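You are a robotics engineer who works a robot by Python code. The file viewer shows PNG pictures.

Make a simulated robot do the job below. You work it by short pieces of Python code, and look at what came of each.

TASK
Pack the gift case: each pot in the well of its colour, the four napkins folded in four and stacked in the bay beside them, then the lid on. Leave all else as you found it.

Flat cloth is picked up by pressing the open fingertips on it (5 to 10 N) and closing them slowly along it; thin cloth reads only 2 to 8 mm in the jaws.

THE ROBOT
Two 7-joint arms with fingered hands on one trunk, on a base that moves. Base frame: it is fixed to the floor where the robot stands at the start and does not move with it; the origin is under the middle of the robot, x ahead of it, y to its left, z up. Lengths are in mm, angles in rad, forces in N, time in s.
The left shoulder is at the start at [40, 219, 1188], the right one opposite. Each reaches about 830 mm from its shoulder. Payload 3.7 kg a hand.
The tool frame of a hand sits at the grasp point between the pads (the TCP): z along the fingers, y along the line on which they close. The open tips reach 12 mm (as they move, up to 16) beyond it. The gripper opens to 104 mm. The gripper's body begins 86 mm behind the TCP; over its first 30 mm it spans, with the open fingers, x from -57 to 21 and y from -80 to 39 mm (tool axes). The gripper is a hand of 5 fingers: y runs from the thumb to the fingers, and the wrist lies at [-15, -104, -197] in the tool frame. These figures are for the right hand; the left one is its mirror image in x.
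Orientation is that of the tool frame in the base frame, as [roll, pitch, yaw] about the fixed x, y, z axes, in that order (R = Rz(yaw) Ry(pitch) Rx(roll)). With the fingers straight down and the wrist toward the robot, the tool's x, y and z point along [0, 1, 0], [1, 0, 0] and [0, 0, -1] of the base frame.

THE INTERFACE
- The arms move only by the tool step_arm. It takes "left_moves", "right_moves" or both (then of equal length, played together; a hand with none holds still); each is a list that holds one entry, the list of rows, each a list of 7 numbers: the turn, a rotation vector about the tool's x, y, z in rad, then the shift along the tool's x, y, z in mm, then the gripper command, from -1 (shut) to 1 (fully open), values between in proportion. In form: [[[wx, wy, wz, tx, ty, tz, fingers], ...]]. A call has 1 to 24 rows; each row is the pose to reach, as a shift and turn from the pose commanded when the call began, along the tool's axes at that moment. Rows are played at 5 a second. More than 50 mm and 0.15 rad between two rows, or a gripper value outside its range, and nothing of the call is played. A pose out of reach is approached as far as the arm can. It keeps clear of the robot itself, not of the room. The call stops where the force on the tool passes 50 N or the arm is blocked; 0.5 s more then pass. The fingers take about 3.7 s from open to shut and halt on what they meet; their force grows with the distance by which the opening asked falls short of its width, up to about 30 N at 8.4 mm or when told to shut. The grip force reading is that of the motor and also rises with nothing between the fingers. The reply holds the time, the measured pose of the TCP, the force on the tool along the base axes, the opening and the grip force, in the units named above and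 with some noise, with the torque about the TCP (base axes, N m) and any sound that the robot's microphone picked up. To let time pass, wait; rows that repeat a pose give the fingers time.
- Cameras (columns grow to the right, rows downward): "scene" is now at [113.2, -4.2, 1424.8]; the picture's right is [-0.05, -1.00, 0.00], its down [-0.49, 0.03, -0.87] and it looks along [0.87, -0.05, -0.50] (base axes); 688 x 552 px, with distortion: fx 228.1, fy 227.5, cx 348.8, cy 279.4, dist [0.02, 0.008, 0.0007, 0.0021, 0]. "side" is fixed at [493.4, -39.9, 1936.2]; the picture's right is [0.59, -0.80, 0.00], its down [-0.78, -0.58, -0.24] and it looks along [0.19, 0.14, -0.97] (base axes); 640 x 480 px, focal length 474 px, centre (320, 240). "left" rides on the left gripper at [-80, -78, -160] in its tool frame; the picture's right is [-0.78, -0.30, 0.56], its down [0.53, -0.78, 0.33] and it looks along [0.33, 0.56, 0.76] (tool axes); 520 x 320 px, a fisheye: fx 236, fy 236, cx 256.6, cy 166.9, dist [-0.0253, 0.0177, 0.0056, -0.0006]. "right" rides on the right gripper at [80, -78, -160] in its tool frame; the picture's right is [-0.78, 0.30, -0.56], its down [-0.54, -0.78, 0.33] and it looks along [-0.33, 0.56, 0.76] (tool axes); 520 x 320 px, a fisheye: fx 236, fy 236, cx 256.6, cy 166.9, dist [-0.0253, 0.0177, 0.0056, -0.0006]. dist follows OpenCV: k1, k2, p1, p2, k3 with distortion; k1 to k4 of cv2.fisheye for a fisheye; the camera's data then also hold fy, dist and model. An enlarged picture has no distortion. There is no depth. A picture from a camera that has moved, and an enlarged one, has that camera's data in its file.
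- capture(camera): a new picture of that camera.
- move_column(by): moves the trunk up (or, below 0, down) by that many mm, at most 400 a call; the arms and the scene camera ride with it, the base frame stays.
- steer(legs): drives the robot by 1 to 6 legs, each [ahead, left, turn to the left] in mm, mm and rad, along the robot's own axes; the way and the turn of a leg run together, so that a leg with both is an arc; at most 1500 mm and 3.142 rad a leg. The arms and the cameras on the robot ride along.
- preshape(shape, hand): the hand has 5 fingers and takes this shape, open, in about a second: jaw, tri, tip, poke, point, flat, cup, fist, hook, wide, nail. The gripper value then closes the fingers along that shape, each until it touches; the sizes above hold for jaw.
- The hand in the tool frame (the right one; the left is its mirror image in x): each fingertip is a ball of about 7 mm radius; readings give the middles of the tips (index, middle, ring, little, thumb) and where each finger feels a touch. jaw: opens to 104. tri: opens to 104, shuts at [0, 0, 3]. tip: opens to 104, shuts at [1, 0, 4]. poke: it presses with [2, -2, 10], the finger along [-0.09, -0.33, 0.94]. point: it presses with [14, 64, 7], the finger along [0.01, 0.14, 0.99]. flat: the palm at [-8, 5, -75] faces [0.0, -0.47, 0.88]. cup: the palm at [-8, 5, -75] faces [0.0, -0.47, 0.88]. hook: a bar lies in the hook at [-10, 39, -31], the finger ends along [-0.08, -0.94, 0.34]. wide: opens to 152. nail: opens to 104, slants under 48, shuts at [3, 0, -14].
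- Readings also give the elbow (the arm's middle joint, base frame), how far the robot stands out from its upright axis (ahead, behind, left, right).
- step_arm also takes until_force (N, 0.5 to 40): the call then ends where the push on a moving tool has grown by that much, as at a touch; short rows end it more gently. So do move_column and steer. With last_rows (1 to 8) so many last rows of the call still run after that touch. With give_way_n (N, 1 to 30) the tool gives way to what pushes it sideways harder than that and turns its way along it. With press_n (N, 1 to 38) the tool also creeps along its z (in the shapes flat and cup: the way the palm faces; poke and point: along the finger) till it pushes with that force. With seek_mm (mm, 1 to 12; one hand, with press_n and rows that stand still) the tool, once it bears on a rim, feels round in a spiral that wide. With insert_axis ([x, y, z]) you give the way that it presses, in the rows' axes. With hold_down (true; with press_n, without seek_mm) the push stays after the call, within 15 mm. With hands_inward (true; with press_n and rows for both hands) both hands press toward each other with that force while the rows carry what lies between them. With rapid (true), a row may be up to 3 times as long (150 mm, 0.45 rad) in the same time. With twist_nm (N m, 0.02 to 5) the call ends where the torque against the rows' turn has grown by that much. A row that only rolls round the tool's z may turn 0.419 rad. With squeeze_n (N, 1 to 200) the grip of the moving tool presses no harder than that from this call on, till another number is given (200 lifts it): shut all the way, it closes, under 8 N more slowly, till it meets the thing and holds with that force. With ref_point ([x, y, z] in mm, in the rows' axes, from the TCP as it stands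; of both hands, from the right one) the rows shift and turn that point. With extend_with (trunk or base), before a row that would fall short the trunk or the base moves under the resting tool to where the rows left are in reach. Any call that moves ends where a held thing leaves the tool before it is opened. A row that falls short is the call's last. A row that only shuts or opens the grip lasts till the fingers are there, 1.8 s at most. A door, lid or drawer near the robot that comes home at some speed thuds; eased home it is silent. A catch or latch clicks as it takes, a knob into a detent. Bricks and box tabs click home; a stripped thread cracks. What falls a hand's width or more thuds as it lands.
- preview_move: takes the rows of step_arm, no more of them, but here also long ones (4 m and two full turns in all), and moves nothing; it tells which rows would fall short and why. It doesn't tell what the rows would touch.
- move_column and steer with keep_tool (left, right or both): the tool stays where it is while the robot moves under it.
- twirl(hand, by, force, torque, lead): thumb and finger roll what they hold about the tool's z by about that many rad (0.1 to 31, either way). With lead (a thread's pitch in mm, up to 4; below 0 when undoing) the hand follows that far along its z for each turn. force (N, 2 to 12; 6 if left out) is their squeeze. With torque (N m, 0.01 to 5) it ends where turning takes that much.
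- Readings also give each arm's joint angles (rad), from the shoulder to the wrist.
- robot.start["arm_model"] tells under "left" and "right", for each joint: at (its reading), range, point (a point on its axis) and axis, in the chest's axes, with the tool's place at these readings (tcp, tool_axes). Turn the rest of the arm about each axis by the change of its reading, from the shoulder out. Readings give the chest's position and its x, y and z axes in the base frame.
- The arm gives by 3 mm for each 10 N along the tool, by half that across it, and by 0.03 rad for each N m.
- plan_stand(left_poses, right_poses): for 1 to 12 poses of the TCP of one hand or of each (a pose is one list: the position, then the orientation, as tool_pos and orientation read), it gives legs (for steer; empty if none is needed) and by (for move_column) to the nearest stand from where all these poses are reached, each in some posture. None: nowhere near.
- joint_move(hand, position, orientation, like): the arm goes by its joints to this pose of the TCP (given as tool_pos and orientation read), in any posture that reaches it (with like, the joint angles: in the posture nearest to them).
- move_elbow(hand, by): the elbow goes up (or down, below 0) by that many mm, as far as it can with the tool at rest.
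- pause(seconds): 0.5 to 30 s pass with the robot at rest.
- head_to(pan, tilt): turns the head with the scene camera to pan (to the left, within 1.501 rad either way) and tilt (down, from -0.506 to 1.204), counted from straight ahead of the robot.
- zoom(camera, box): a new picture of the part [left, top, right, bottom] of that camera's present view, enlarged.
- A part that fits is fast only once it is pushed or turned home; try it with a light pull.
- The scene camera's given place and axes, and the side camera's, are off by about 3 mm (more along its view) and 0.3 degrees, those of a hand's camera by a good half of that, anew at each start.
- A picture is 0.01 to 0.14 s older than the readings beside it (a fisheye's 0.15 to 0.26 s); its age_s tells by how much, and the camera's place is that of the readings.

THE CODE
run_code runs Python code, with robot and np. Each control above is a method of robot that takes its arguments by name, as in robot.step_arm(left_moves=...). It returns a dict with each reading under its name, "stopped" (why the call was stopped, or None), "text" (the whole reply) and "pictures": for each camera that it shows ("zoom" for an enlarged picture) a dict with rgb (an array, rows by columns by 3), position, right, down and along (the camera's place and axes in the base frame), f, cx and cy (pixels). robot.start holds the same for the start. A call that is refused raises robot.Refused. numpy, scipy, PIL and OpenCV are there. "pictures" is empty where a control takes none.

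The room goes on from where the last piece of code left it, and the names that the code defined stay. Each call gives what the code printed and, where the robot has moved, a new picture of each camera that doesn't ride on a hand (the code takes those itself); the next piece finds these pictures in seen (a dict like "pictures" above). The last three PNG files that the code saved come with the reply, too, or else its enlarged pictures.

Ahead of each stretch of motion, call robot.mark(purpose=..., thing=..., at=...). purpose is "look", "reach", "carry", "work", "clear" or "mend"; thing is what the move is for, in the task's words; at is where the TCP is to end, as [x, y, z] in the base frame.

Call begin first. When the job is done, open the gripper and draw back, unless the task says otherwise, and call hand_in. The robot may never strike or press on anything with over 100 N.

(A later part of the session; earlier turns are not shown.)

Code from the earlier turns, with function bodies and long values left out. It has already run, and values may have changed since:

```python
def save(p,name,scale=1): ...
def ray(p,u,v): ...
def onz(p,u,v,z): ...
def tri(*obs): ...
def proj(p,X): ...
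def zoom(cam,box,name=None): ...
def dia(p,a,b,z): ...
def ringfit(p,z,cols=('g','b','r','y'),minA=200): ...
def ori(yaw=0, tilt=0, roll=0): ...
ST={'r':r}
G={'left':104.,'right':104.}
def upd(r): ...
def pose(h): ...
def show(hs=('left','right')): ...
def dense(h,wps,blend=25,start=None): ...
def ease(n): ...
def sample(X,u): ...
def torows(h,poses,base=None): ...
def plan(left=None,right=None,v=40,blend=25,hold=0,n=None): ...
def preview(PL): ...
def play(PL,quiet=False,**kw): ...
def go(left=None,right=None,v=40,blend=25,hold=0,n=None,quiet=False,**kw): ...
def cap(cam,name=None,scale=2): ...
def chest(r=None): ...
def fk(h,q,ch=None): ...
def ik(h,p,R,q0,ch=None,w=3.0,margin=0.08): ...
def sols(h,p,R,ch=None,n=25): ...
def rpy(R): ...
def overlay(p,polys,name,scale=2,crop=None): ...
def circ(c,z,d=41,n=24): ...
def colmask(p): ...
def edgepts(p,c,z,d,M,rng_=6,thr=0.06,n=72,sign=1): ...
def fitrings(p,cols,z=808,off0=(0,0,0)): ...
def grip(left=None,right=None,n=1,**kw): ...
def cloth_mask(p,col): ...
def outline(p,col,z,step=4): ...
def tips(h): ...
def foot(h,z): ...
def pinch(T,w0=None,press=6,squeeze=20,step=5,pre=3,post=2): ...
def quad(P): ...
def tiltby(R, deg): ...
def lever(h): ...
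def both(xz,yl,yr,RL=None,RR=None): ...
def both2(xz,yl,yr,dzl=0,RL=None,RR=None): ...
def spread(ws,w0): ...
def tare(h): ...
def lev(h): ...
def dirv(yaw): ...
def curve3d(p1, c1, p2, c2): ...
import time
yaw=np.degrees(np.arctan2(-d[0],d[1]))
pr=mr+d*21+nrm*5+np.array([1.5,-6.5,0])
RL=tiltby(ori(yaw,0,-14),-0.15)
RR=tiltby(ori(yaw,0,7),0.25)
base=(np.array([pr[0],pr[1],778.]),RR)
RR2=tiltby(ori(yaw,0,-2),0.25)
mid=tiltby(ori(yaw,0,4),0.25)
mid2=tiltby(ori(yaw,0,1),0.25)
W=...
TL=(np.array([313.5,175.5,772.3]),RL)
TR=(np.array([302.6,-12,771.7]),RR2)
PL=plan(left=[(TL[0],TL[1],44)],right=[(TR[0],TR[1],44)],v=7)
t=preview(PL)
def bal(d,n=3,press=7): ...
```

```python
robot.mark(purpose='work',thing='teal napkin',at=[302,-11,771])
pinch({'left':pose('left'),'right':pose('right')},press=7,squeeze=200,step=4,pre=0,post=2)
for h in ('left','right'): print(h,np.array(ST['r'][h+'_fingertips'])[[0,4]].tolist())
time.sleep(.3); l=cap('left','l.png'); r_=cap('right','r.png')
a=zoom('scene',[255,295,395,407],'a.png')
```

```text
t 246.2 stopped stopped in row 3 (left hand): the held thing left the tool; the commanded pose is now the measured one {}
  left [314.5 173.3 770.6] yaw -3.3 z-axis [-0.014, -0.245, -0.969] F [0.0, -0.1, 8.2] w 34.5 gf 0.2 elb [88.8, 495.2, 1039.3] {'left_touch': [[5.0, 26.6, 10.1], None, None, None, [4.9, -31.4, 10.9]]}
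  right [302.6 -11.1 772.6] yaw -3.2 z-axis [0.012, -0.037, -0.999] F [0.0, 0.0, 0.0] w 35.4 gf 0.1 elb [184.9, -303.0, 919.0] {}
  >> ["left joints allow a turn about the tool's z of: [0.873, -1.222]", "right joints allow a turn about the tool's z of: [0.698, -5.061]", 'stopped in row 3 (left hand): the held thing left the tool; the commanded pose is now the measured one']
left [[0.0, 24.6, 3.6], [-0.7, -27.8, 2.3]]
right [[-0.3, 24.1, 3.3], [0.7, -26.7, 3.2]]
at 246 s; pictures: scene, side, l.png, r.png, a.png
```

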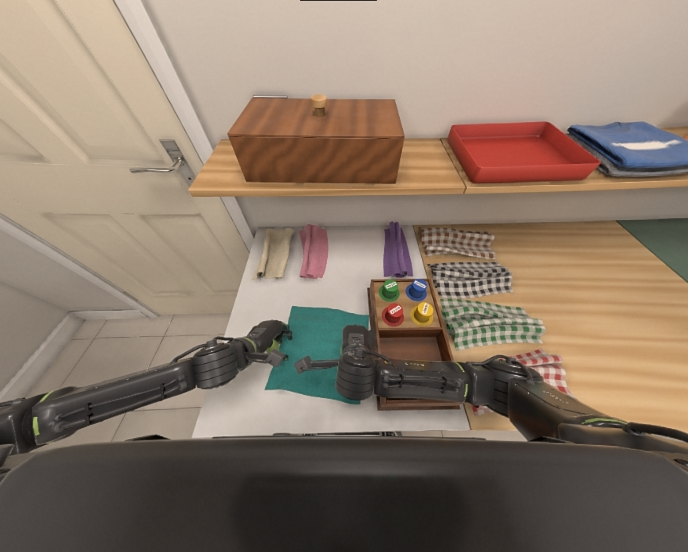

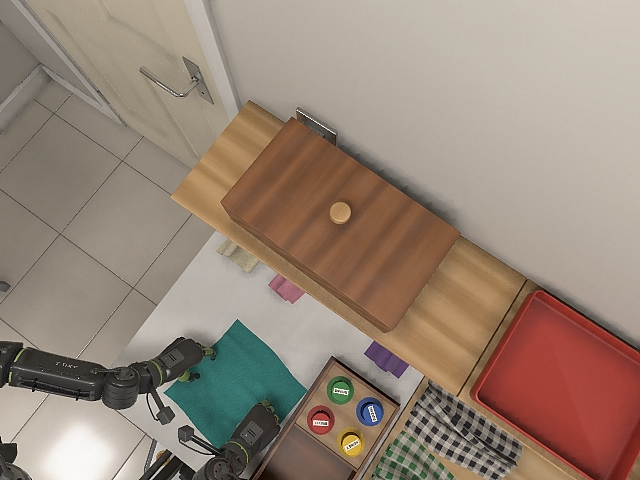

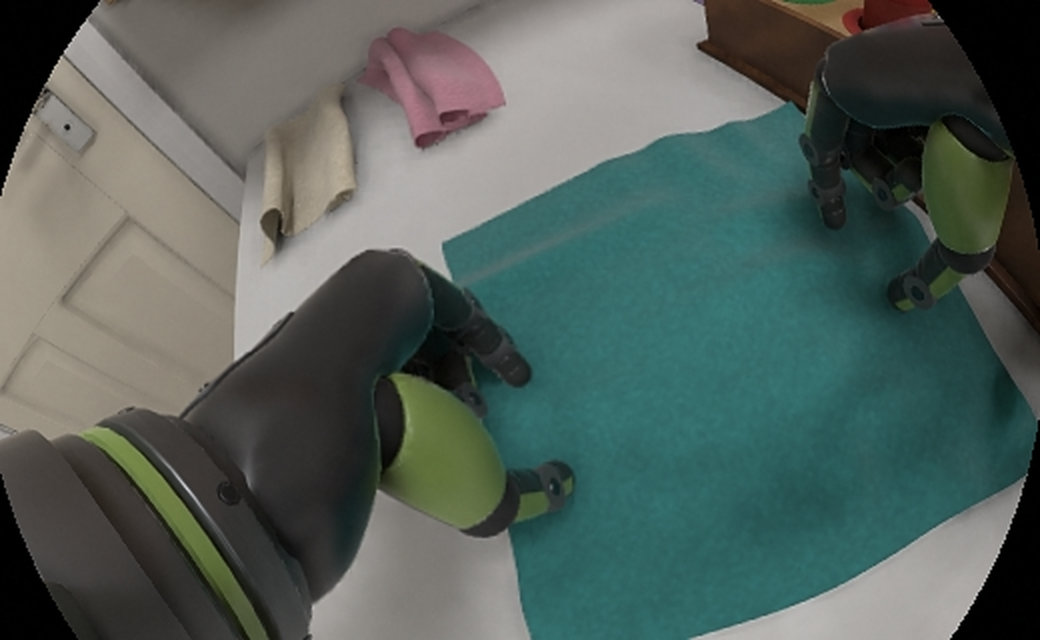

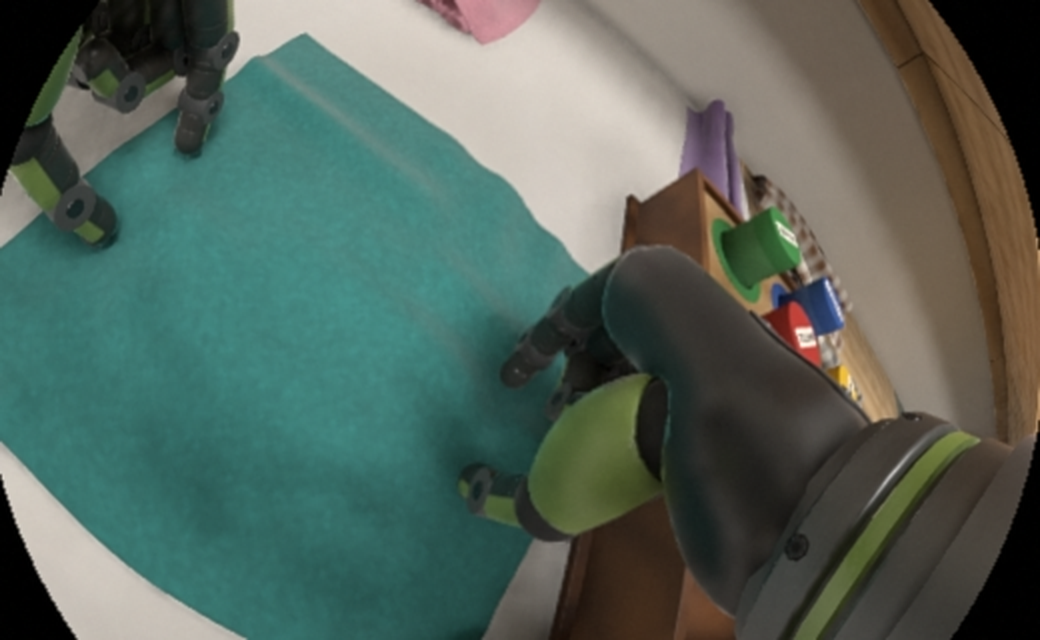

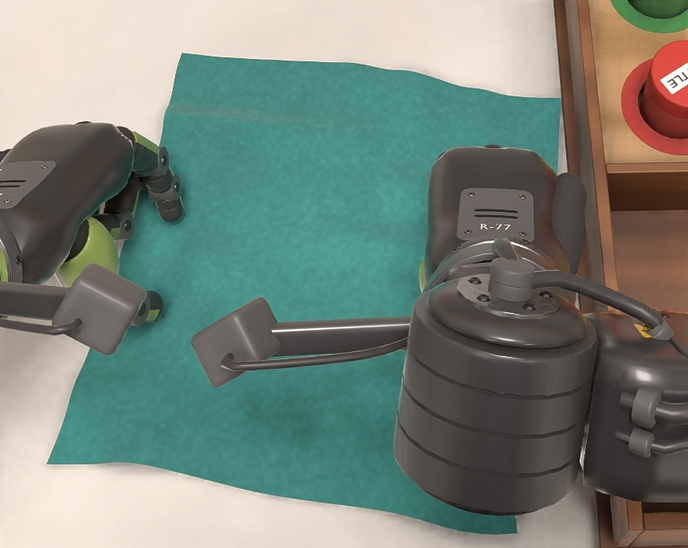

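```python
G['left']=34.5; G['right']=35.4
C=dict(fl=onz(a,182,54,755),fr=onz(a,560,99,755),nl=onz(a,47,463,755),nr=onz(a,518,533,755))
for k,v in C.items(): print(k,v.round(1))
ml=(C['fl']+C['nl'])/2; mr=(C['fr']+C['nr'])/2; print(ml,mr)
d=(ml-mr)/np.linalg.norm(ml-mr); yaw=np.degrees(np.arctan2(-d[0],d[1])); print('yaw',yaw)
print(ST['r']['text'])
```

```text
fl [445.  180.8 755. ]
fr [413.5 -60.8 755. ]
nl [204.2 215.4 755. ]
nr [172.5 -27.7 755. ]
[324.59 198.09 755.  ] [292.97 -44.27 755.  ]
yaw -7.432795103783349
time_s: 246.2
left_tool_pos: [314.5, 173.3, 770.6]
left_orientation: [3.141, 0.248, 1.513]
left_ft_force: [0.0, -0.1, 8.2]
left_mean force: [-0.39, 0.07, 6.05]
left_wrist_torque: [0.05, 0.06, 0.01]
left_width: 34.5
left_grasp_force: 0.2
left_shape: tip
left_fingertips: [[0.0, 24.6, 3.6], [9.4, -3.3, -47.7], [24.8, -6.5, -54.6], [35.9, -8.1, -62.4], [-0.7, -27.8, 2.3]]
left_touch: [[5.0, 26.6, 10.1], -, -, -, [4.9, -31.4, 10.9]]
left_joint angles: [0.258, 1.105, -1.126, 2.288, 0.066, -0.92, 1.447]
left_elbow: [88.8, 495.2, 1039.3]
right_tool_pos: [302.6, -11.1, 772.6]
right_orientation: [3.128, 0.036, 1.514]
right_ft_force: [0.0, 0.0, 0.0]
right_mean force: [-0.31, 0.03, 6.91]
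right_wrist_torque: [0.0, -0.03, -0.01]
right_width: 35.4
right_grasp_force: 0.1
right_shape: tip
right_fingertips: [[-0.3, 24.1, 3.3], [-8.5, -4.1, -46.4], [-25.5, -7.3, -55.5], [-36.8, -8.0, -62.7], [0.7, -26.7, 3.2]]
right_joint angles: [0.483, 0.328, -1.447, 2.1, -0.145, -1.813, 1.45]
right_elbow: [184.9, -303.0, 919.0]
left joints allow a turn about the tool's z of: [0.873, -1.222]
right joints allow a turn about the tool's z of: [0.698, -5.061]
trunk travel left (down, up): [-426.0, 45.0]
robot x, y, heading: [-1.4, -1.4, 0.001]
stands out: [360.0, 330.0, 560.0, 360.0]
chest position: [0.3, 1.2, 1188.9]
chest axes: [[1.0, 0.0, -0.0001], [0.0, 1.0, -0.001], [0.0001, 0.001, 1.0]]
head pan, tilt: [0.002, 0.948]
stopped in row 3 (left hand): the held thing left the tool; the commanded pose is now the measured one
at 246 s; pictures: none, as the robot has not moved
```

```python
robot.mark(purpose='mend',thing='teal napkin',at=[327,175,771])
RL=tiltby(ori(yaw,0,-15),0.0); RR2=tiltby(ori(yaw,0,-2),0.55)
pL=np.array([327.,175,772.8]); pR=np.array([302.6,-10.5,773.])
p0,R0=pose('left'); p1,R1=pose('right')
PL={'left':[(p0+[0,0.5,5],R0,34.5),(p0+[1,1,9],R0,40),(np.r_[pL[:2]-[6,0],781],RL,46),(np.r_[pL[:2],781],RL,50),(np.r_[pL[:2],777],RL,50),(pL,RL,50)],
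    'right':[(p1+[0,0,4],R1,35.4),(p1+[0,0,7],R1,40),(np.r_[pR[:2],780],RR2,46),(np.r_[pR[:2],780],RR2,50),(np.r_[pR[:2],777],RR2,50),(pR,RR2,50)]}
t=preview(PL); print(t.split('\n')[0])
if 'every row' in t: play(PL)
a=zoom('scene',[255,295,395,407],'a.png')
```

```text
every row is in reach
t 248.1 stopped None {}
  left [326.5 175.1 770.5] yaw -7.5 z-axis [-0.037, -0.253, -0.967] F [-0.5, 0.5, 4.1] w 49.9 gf 0.0 elb [96.0, 497.1, 1045.9] {'left_touch': [[5.6, 34.3, 11.1], None, None, None, [6.1, -36.7, 10.7]]}
  right [302.6 -10.2 771.9] yaw -7.5 z-axis [0.009, -0.034, -0.999] F [-0.2, -0.2, 0.4] w 49.0 gf 0.0 elb [179.9, -293.9, 913.8] {}
  >> ["left joints allow a turn about the tool's z of: [0.698, -1.92]", "right joints allow a turn about the tool's z of: [0.698, -5.061]"]
at 248 s; pictures: scene, side, a.png
```

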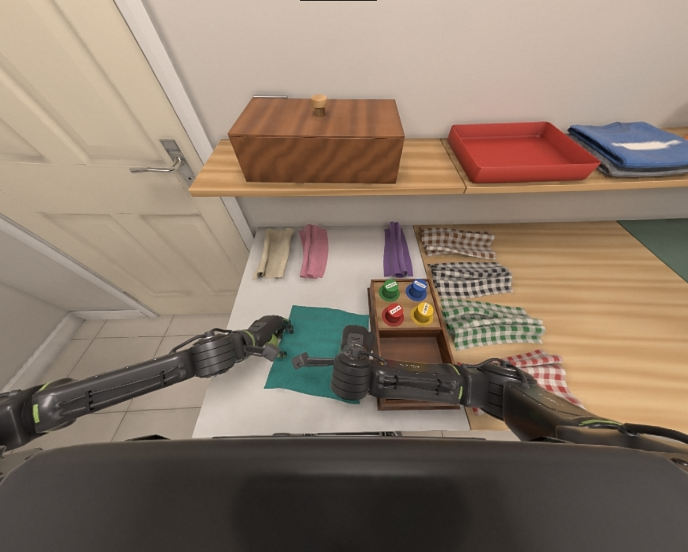

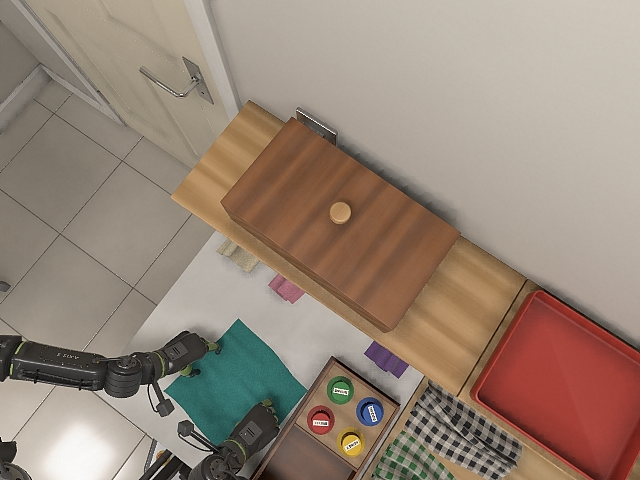

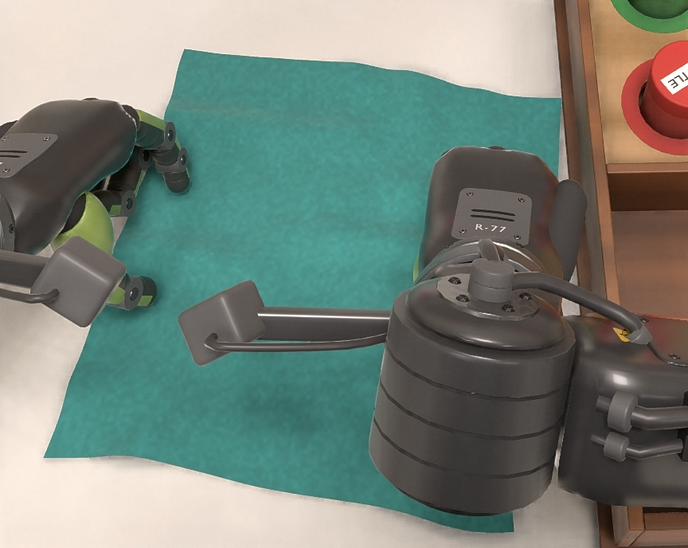

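```python
robot.mark(purpose='work',thing='teal napkin',at=[302.6,-10.5,771])
pr_,Rr_=pose('right')
pinch({'left':pose('left'),'right':(pr_-[0,0,2.6],Rr_)},press=7,squeeze=200,step=4,pre=3,post=2)
for h in ('left','right'): print(h,np.array(ST['r'][h+'_fingertips'])[[0,4]].tolist())
time.sleep(.3); l=cap('left','l.png'); r_=cap('right','r.png')
a=zoom('scene',[255,295,395,407],'a.png')
```

```text
t 249.9 stopped stopped in row 5 (left hand): the held thing left the tool; the commanded pose is now the measured one {}
  left [326.  174.5 770.5] yaw -7.5 z-axis [-0.037, -0.253, -0.967] F [-0.3, -0.1, 6.2] w 46.1 gf 0.1 elb [95.2, 497.1, 1044.8] {'left_touch': [[4.8, 30.0, 10.9], None, None, None, [4.8, -40.9, 10.1]]}
  right [302.7  -9.7 770.2] yaw -7.5 z-axis [0.011, -0.033, -0.999] F [-0.5, -0.4, 4.2] w 20.0 gf 5.5 elb [178.0, -294.0, 913.2] {'right_touch': [[4.6, 11.8, 11.5], None, None, None, None]}
  >> ["left joints allow a turn about the tool's z of: [0.698, -1.92]", "right joints allow a turn about the tool's z of: [0.698, -5.061]", 'stopped in row 5 (left hand): the held thing left the tool; the commanded pose is now the measured one']
left [[0.6, 28.3, 4.5], [-0.8, -37.1, 3.2]]
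right [[1.6, 10.6, 1.7], [1.5, -11.1, 1.0]]
at 250 s; pictures: scene, side, l.png, r.png, a.png
```

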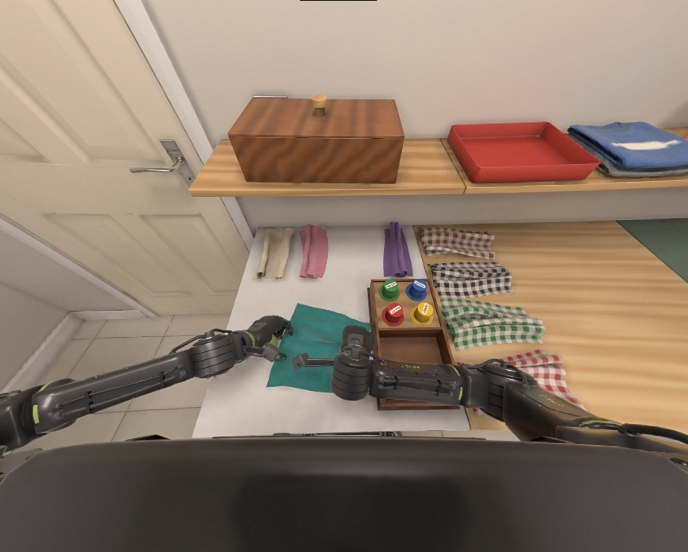

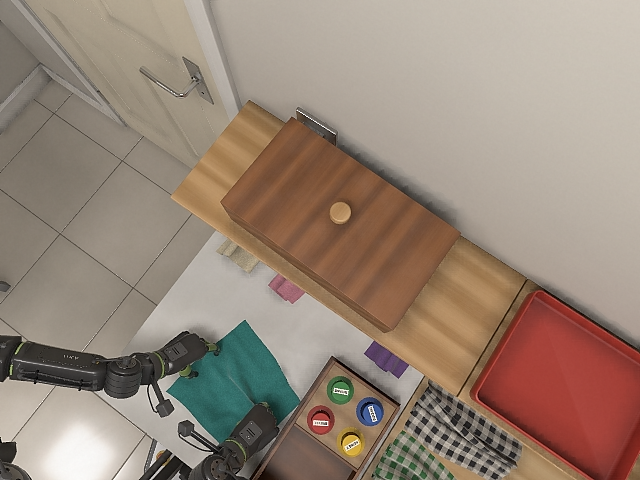

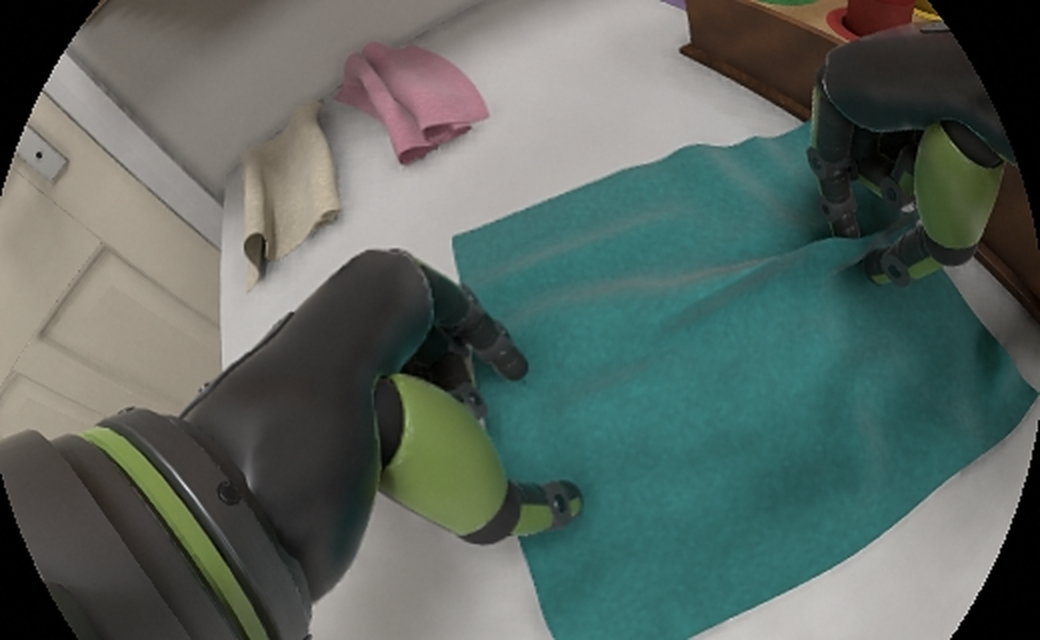

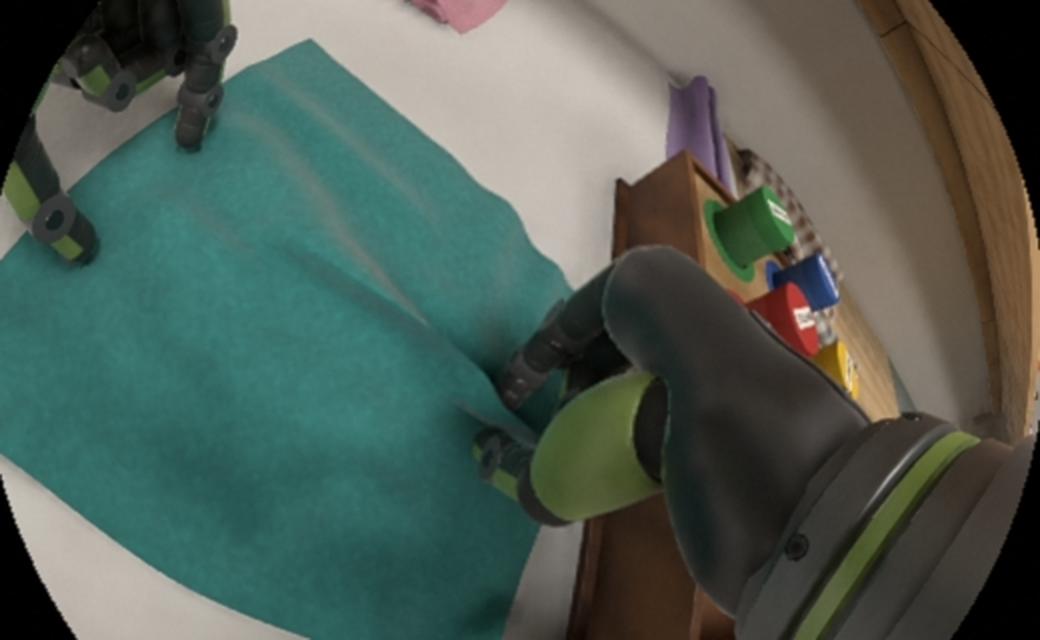

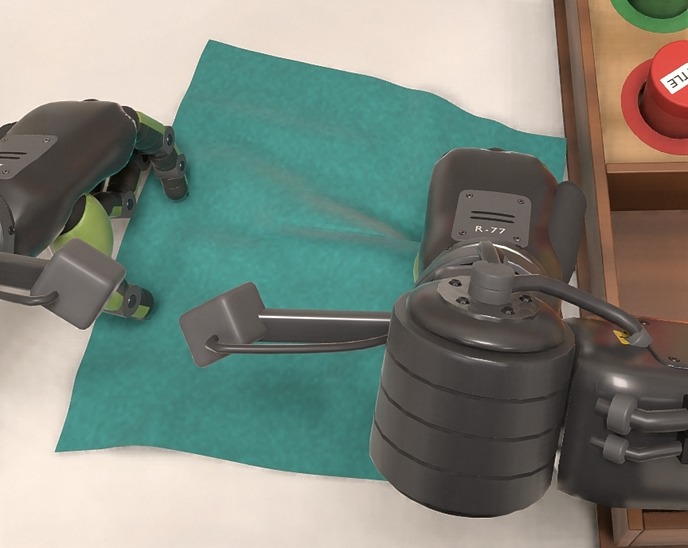

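```python
C=dict(fl=onz(a,209,41,755),fr=onz(a,566,139,755),nl=onz(a,56,451,755),nr=onz(l,1039/2,395/2,760))
for k,v in C.items(): print(k,v.round(1))
ml=(C['fl']+C['nl'])/2; print(ml, (C['fl']-C['nl']))
print(tips('left')[[0,4]].round(1),tips('right')[[0,4]].round(1))
print('fl by left cam',onz(l,453/2,237/2,760).round(1),'by right cam',onz(r_,311/2,40/2,760).round(1))
```

```text
fl [454.4 164.9 755. ]
fr [386.1 -63.  755. ]
nl [209.6 212.2 755. ]
nr [194.2 -28.  760. ]
[332.   188.53 755.  ] [244.78 -47.3    0.  ]
[[354.  170.3 765.9]
 [289.  177.8 767.7]] [[313.4  -9.6 768.6]
 [291.9  -6.8 769. ]]
fl by left cam [454.1 163.8 760. ] by right cam [456.7 156.3 760. ]
at 250 s; pictures: none, as the robot has not moved
```

```python
robot.mark(purpose='mend',thing='teal napkin',at=[330,166.5,771])
RL=tiltby(ori(-10.5,0,-16),0.0)
p0,R0=pose('left'); pL=np.array([330.,166.5,774.])
PL={'left':[(p0+[0,1,6],R0,46),(p0+[1,0,11],R0,52),(np.r_[pL[:2]+[-1,3],782],RL,52),(np.r_[pL[:2],779],RL,52),(pL,RL,52)]}
t=preview(PL); print(t.split('\n')[0])
if 'every row' in t: play(PL)
show(('right',)); print(tips('left')[[0,4]].round(1))
a=zoom('scene',[255,295,395,407],'a.png')
```

```text
every row is in reach
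t 251.6 stopped None {}
  left [328.9 167.3 771.4] yaw -10.6 z-axis [-0.053, -0.274, -0.96] F [-0.2, -0.2, 0.1] w 43.2 gf 0.1 elb [100.2, 496.2, 1046.1] {}
  >> ["left joints allow a turn about the tool's z of: [0.524, -1.92]"]
t 251.6 stopped None {}
  right [303.4  -9.5 771.2] yaw -7.5 z-axis [0.012, -0.032, -0.999] F [-0.5, -0.2, 6.5] w 14.5 gf 0.6 elb [179.1, -294.0, 914.0] {'right_touch': [[3.5, 14.3, 10.7], None, None, None, None]}
[[357.  161.4 767.3]
 [300.3 171.8 768.6]]
at 252 s; pictures: scene, side, a.png
```

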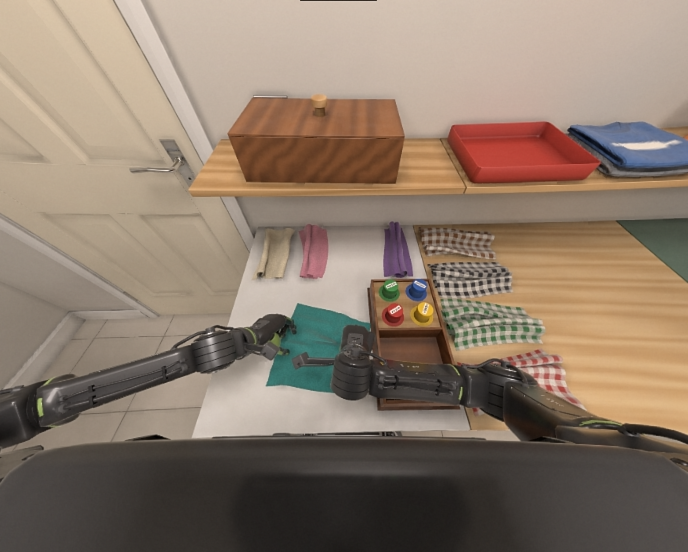

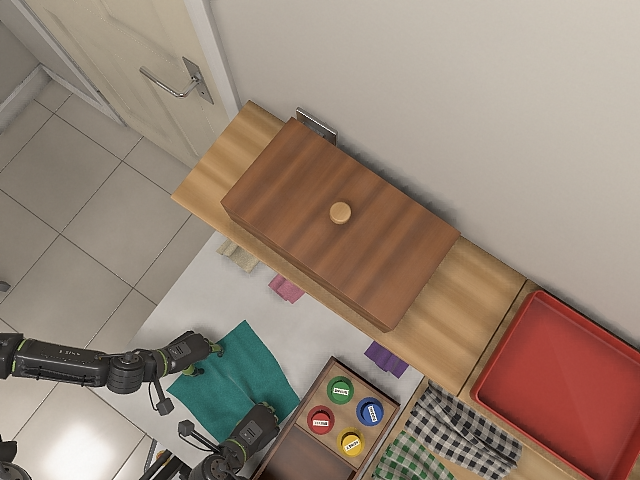

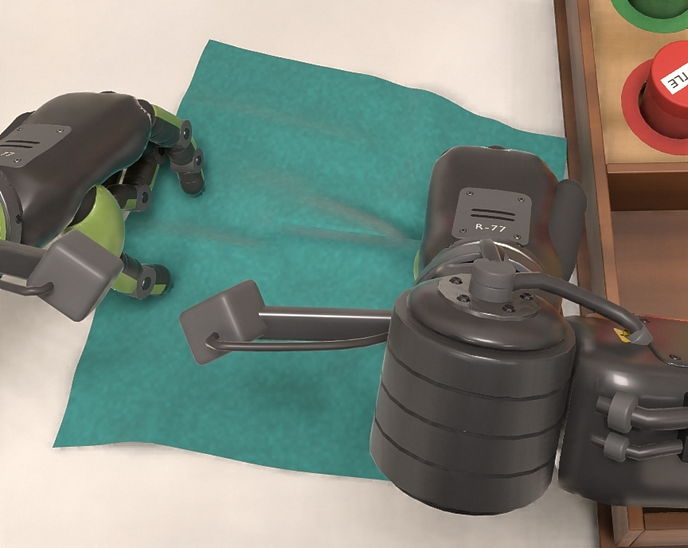

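```python
r=upd(robot.pause(seconds=0.5)); show(('left','right')); print(tips('left')[[0,4]].round(1))
```

```text
t 254.2 stopped None {}
  left [329.2 167.5 771.4] yaw -10.5 z-axis [-0.052, -0.272, -0.961] F [-0.1, -0.3, 0.1] w 43.2 gf 0.1 elb [100.2, 496.2, 1046.1] {}
  right [303.4  -9.5 771.2] yaw -7.5 z-axis [0.012, -0.032, -0.999] F [-0.5, -0.4, 6.6] w 14.5 gf 0.8 elb [179.1, -294.0, 914.0] {'right_touch': [[4.0, 14.0, 11.6], None, None, None, None]}
[[357.3 161.6 767.3]
 [300.6 171.9 768.6]]
at 254 s; pictures: scene, side
```

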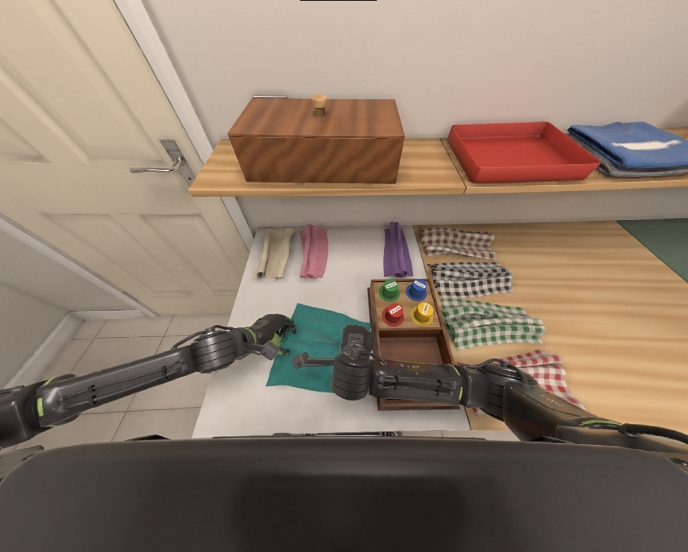

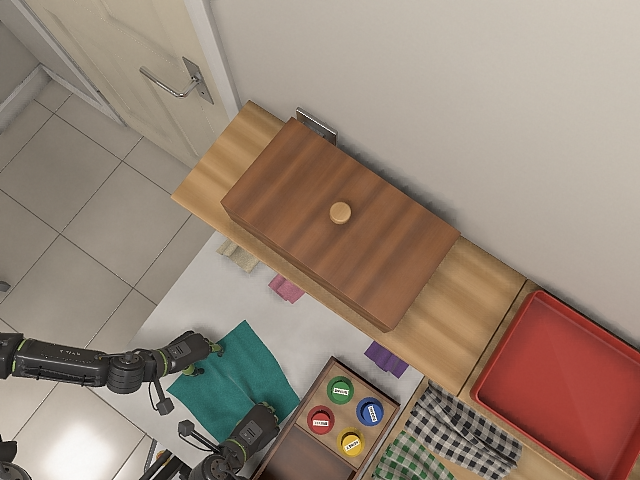

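```python
robot.mark(purpose='work',thing='teal napkin',at=[329,167,770])
pl_,Rl_=pose('left'); pr_,Rr_=pose('right')
PL={'left':[(pl_-[0,0,2],Rl_,52)]+[(pl_-[0,0,3.5],Rl_,52)]*3+[(pl_-[0,0,3.5],Rl_,0)]*5,'right':[(pr_,Rr_,0)]*9}
play(PL,press_n=7,squeeze_n=200)
for h in ('left','right'): print(h,np.array(ST['r'][h+'_fingertips'])[[0,4]].tolist())
time.sleep(.3); l=cap('left','l.png'); r_=cap('right','r.png')
a=zoom('scene',[255,295,395,407],'a.png')
```

```text
t 256.6 stopped None {}
  left [330.  166.8 770.9] yaw -10.6 z-axis [-0.05, -0.273, -0.961] F [-0.1, 0.3, 5.9] w 9.6 gf 0.2 elb [100.0, 496.1, 1045.0] {'left_touch': [[3.7, 10.8, 11.4], None, None, None, [4.9, -18.5, 11.2]]}
  right [303.3  -9.4 770.7] yaw -7.5 z-axis [0.013, -0.032, -0.999] F [-1.3, -0.7, 6.0] w 5.8 gf 30.2 elb [179.2, -292.9, 913.1] {'right_touch': [[5.0, 7.0, 10.9], None, None, None, None]}
  >> ["left joints allow a turn about the tool's z of: [0.524, -1.92]", "right joints allow a turn about the tool's z of: [0.698, -5.061]"]
left [[-1.2, 8.8, 4.7], [0.7, -16.9, 3.0]]
right [[2.7, 5.7, 2.6], [1.5, -5.8, 0.0]]
at 257 s; pictures: scene, side, l.png, r.png, a.png
```

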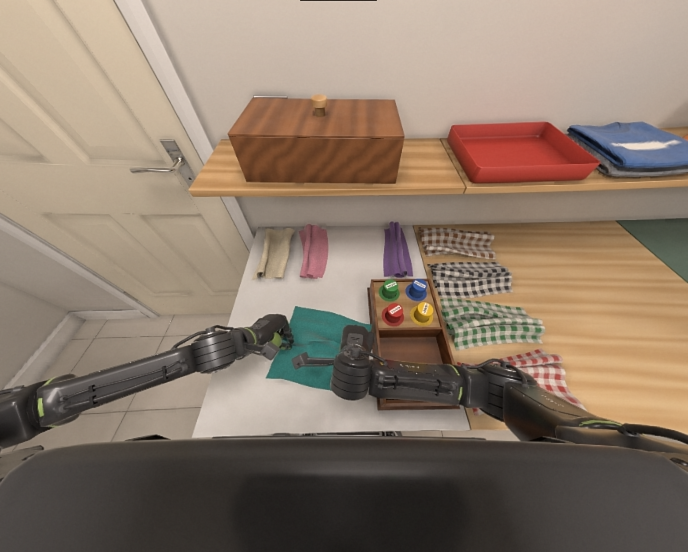

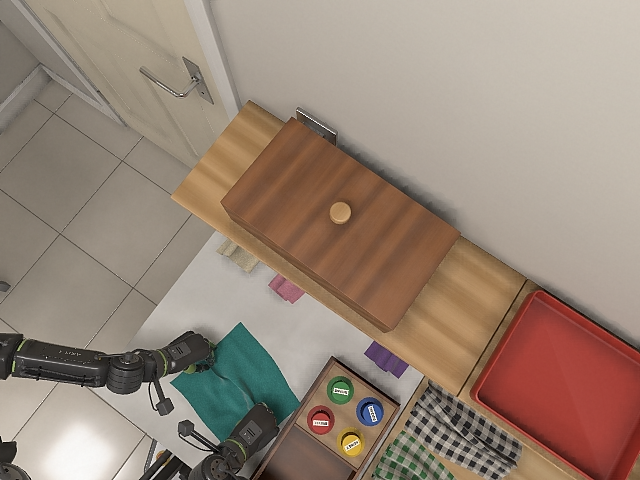

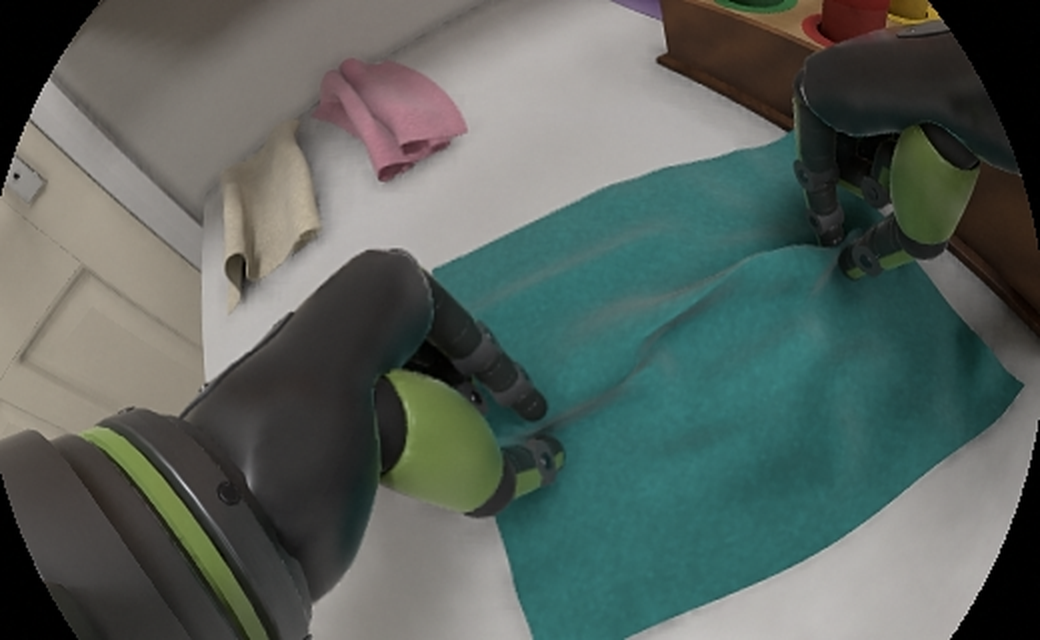

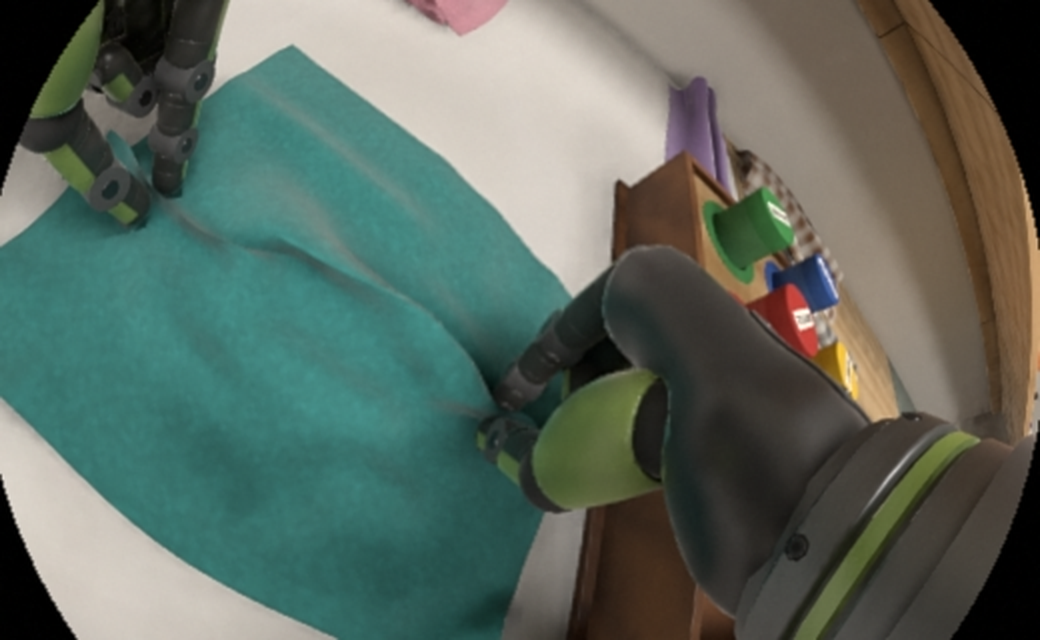

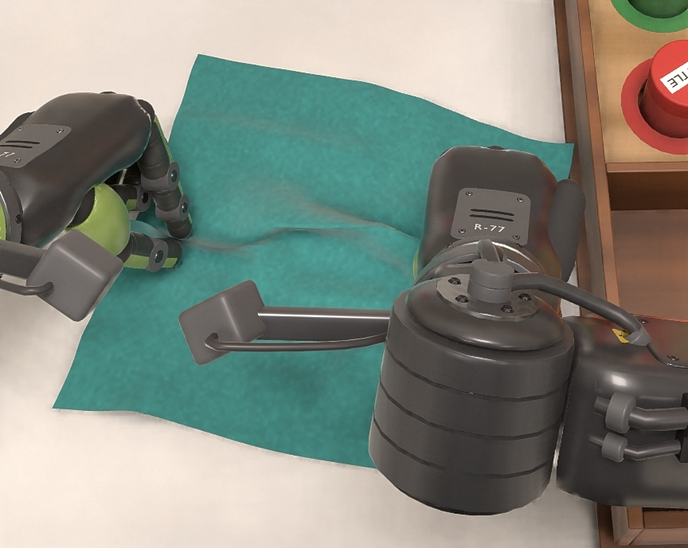

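```python
robot.mark(purpose='work',thing='teal napkin',at=[310,35,886])
RLh=ori(-2,0,-16); RRh=ori(1,0,-2)
pl_,Rl_=pose('left'); pr_,Rr_=pose('right')
PL=plan(left=[(pl_+[0,1,22],Rl_,0),([322,190,850],ori(-6,0,-16),0),([310,215.5,888],RLh,0)],
        right=[(pr_+[0,0,22],Rr_,0),([306,12,850],ori(-3,0,-2),0),([310,35.5,888],RRh,0)],v=16,blend=20)
print(np.round([np.linalg.norm(a_[0]-b_[0]) for a_,b_ in zip(PL['left'],PL['right'])],1))
t=preview(PL); print(t.split('\n')[0])
if 'every row' in t: play(PL)
for h in ('left','right'): print(h,np.array(ST['r'][h+'_fingertips'])[[0,4]].tolist())
time.sleep(.3); l=cap('left','l.png'); r_=cap('right','r.png')
a=zoom('scene',[245,295,385,407],'a.png')
```

```text
[178.5 179.  179.3 179.2 179.2 179.3 179.4 179.6 179.9 180. ]
left hand would fall short: row 9, 10 (row 9: joint 4 at its end (1 is at the shoulder); short by 13.0 mm and 0.017 rad; the last pose is in reach with the trunk moved by -300.0 mm; with extend_with the robot looks for a place from which the rows are in reach)
left [[-1.2, 8.8, 4.7], [0.7, -16.9, 3.0]]
right [[2.7, 5.7, 2.6], [1.5, -5.8, 0.0]]
at 257 s; pictures: scene, side, l.png, r.png, a.png
```

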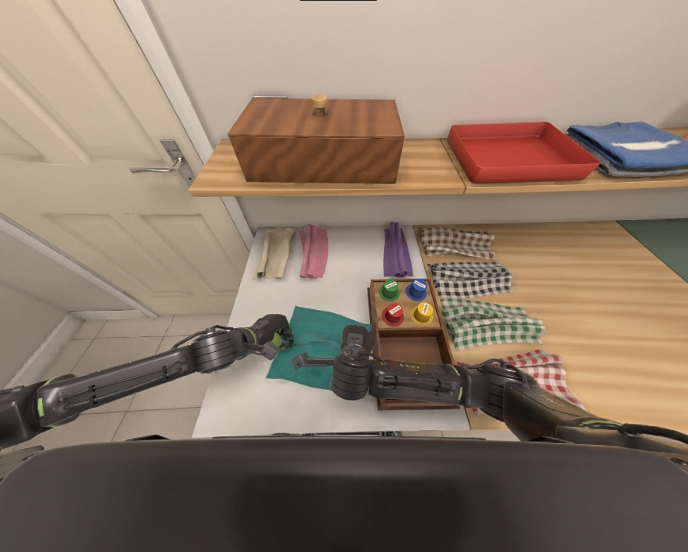

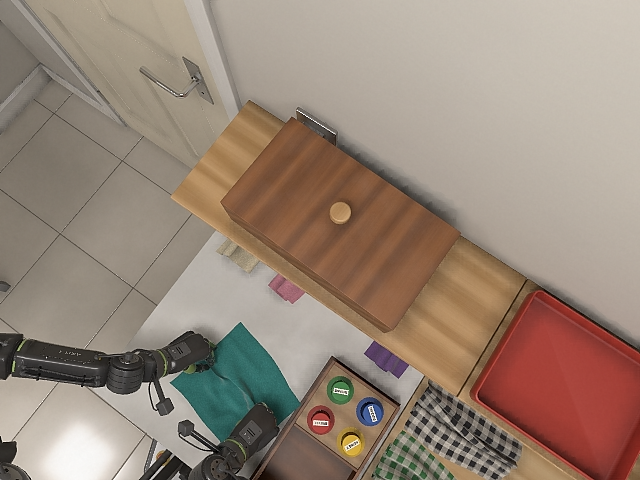

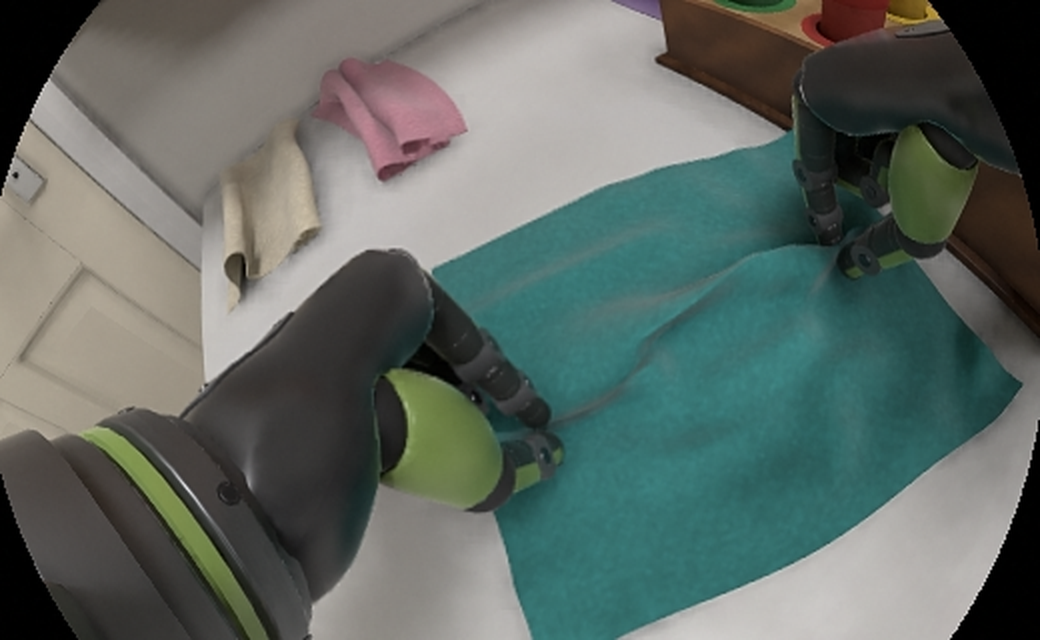

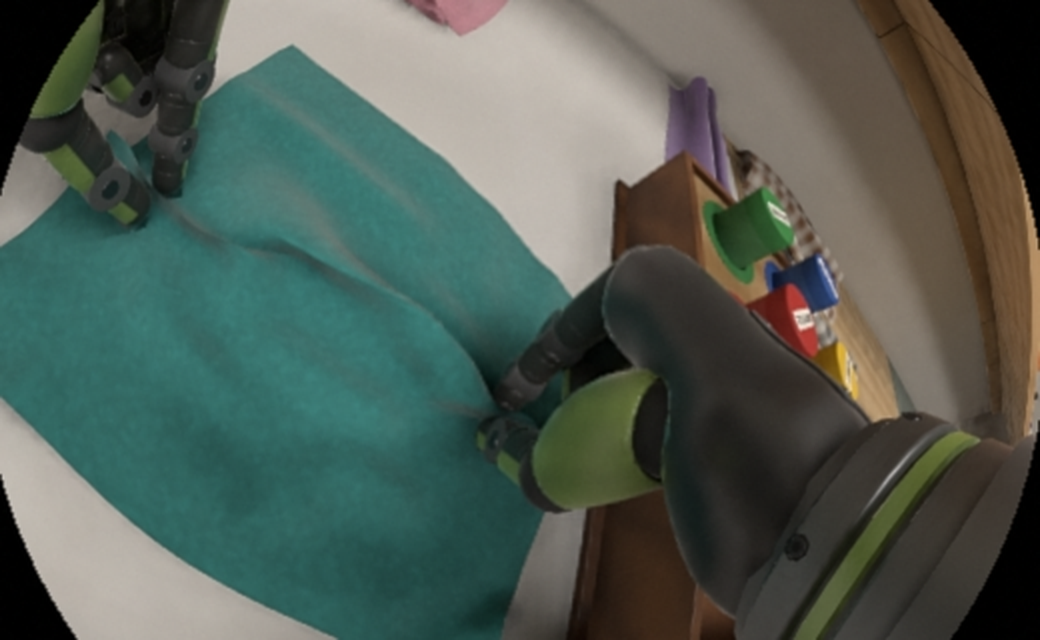

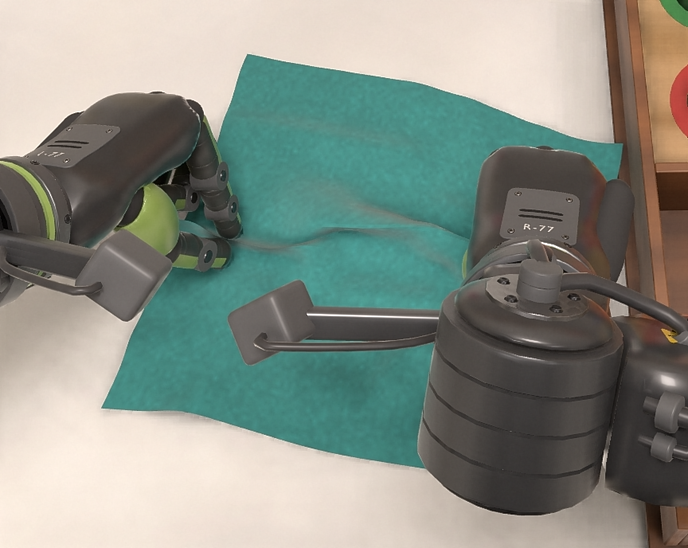

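```python
robot.mark(purpose='work',thing='teal napkin',at=[450,35,886])
PL=plan(left=[(pl_+[1,1,22],Rl_,0),([362,190,850],ori(-6,0,-16),0),([450,215.5,888],RLh,0)],
        right=[(pr_+[1,0,22],Rr_,0),([346,12,850],ori(-3,0,-2),0),([450,35.5,888],RRh,0)],v=20,blend=20)
print(np.round([np.linalg.norm(a_[0]-b_[0]) for a_,b_ in zip(PL['left'],PL['right'])],1))
t=preview(PL); print(t.split('\n')[0])
ok='every row' in t and max(np.linalg.norm(a_[0]-b_[0]) for a_,b_ in zip(PL['left'],PL['right']))<183
if ok: play(PL)
for h in ('left','right'): print(h,np.array(ST['r'][h+'_fingertips'])[[0,4]].tolist())
time.sleep(.3); l=cap('left','l.png'); r_=cap('right','r.png')
a=zoom('scene',[245,255,385,367],'a.png')
```

```text
[178.5 178.7 178.2 177.9 177.6 177.6 177.9 178.2 178.6 179.  179.5 179.8 180. ]
every row is in reach
t 260.6 stopped None {}
  left [450.  216.1 884. ] yaw -1.9 z-axis [-0.01, -0.268, -0.963] F [-0.2, -0.2, 0.1] w 0.0 gf 13.1 elb [145.9, 499.0, 1083.2] {}
  right [450.9  35.3 884.4] yaw 1.3 z-axis [-0.001, -0.031, -1.0] F [-0.6, -0.1, -0.6] w 3.8 gf 29.4 elb [275.0, -241.0, 976.1] {}
  >> ["left joints allow a turn about the tool's z of: [3.665, -2.094]", "right joints allow a turn about the tool's z of: [0.349, -3.84]"]
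left [[-1.9, 2.4, 4.5], [3.3, -11.1, 4.0]]
right [[2.0, 6.3, 2.6], [0.7, -7.1, 1.8]]
at 262 s; pictures: scene, side, l.png, r.png, a.png
```

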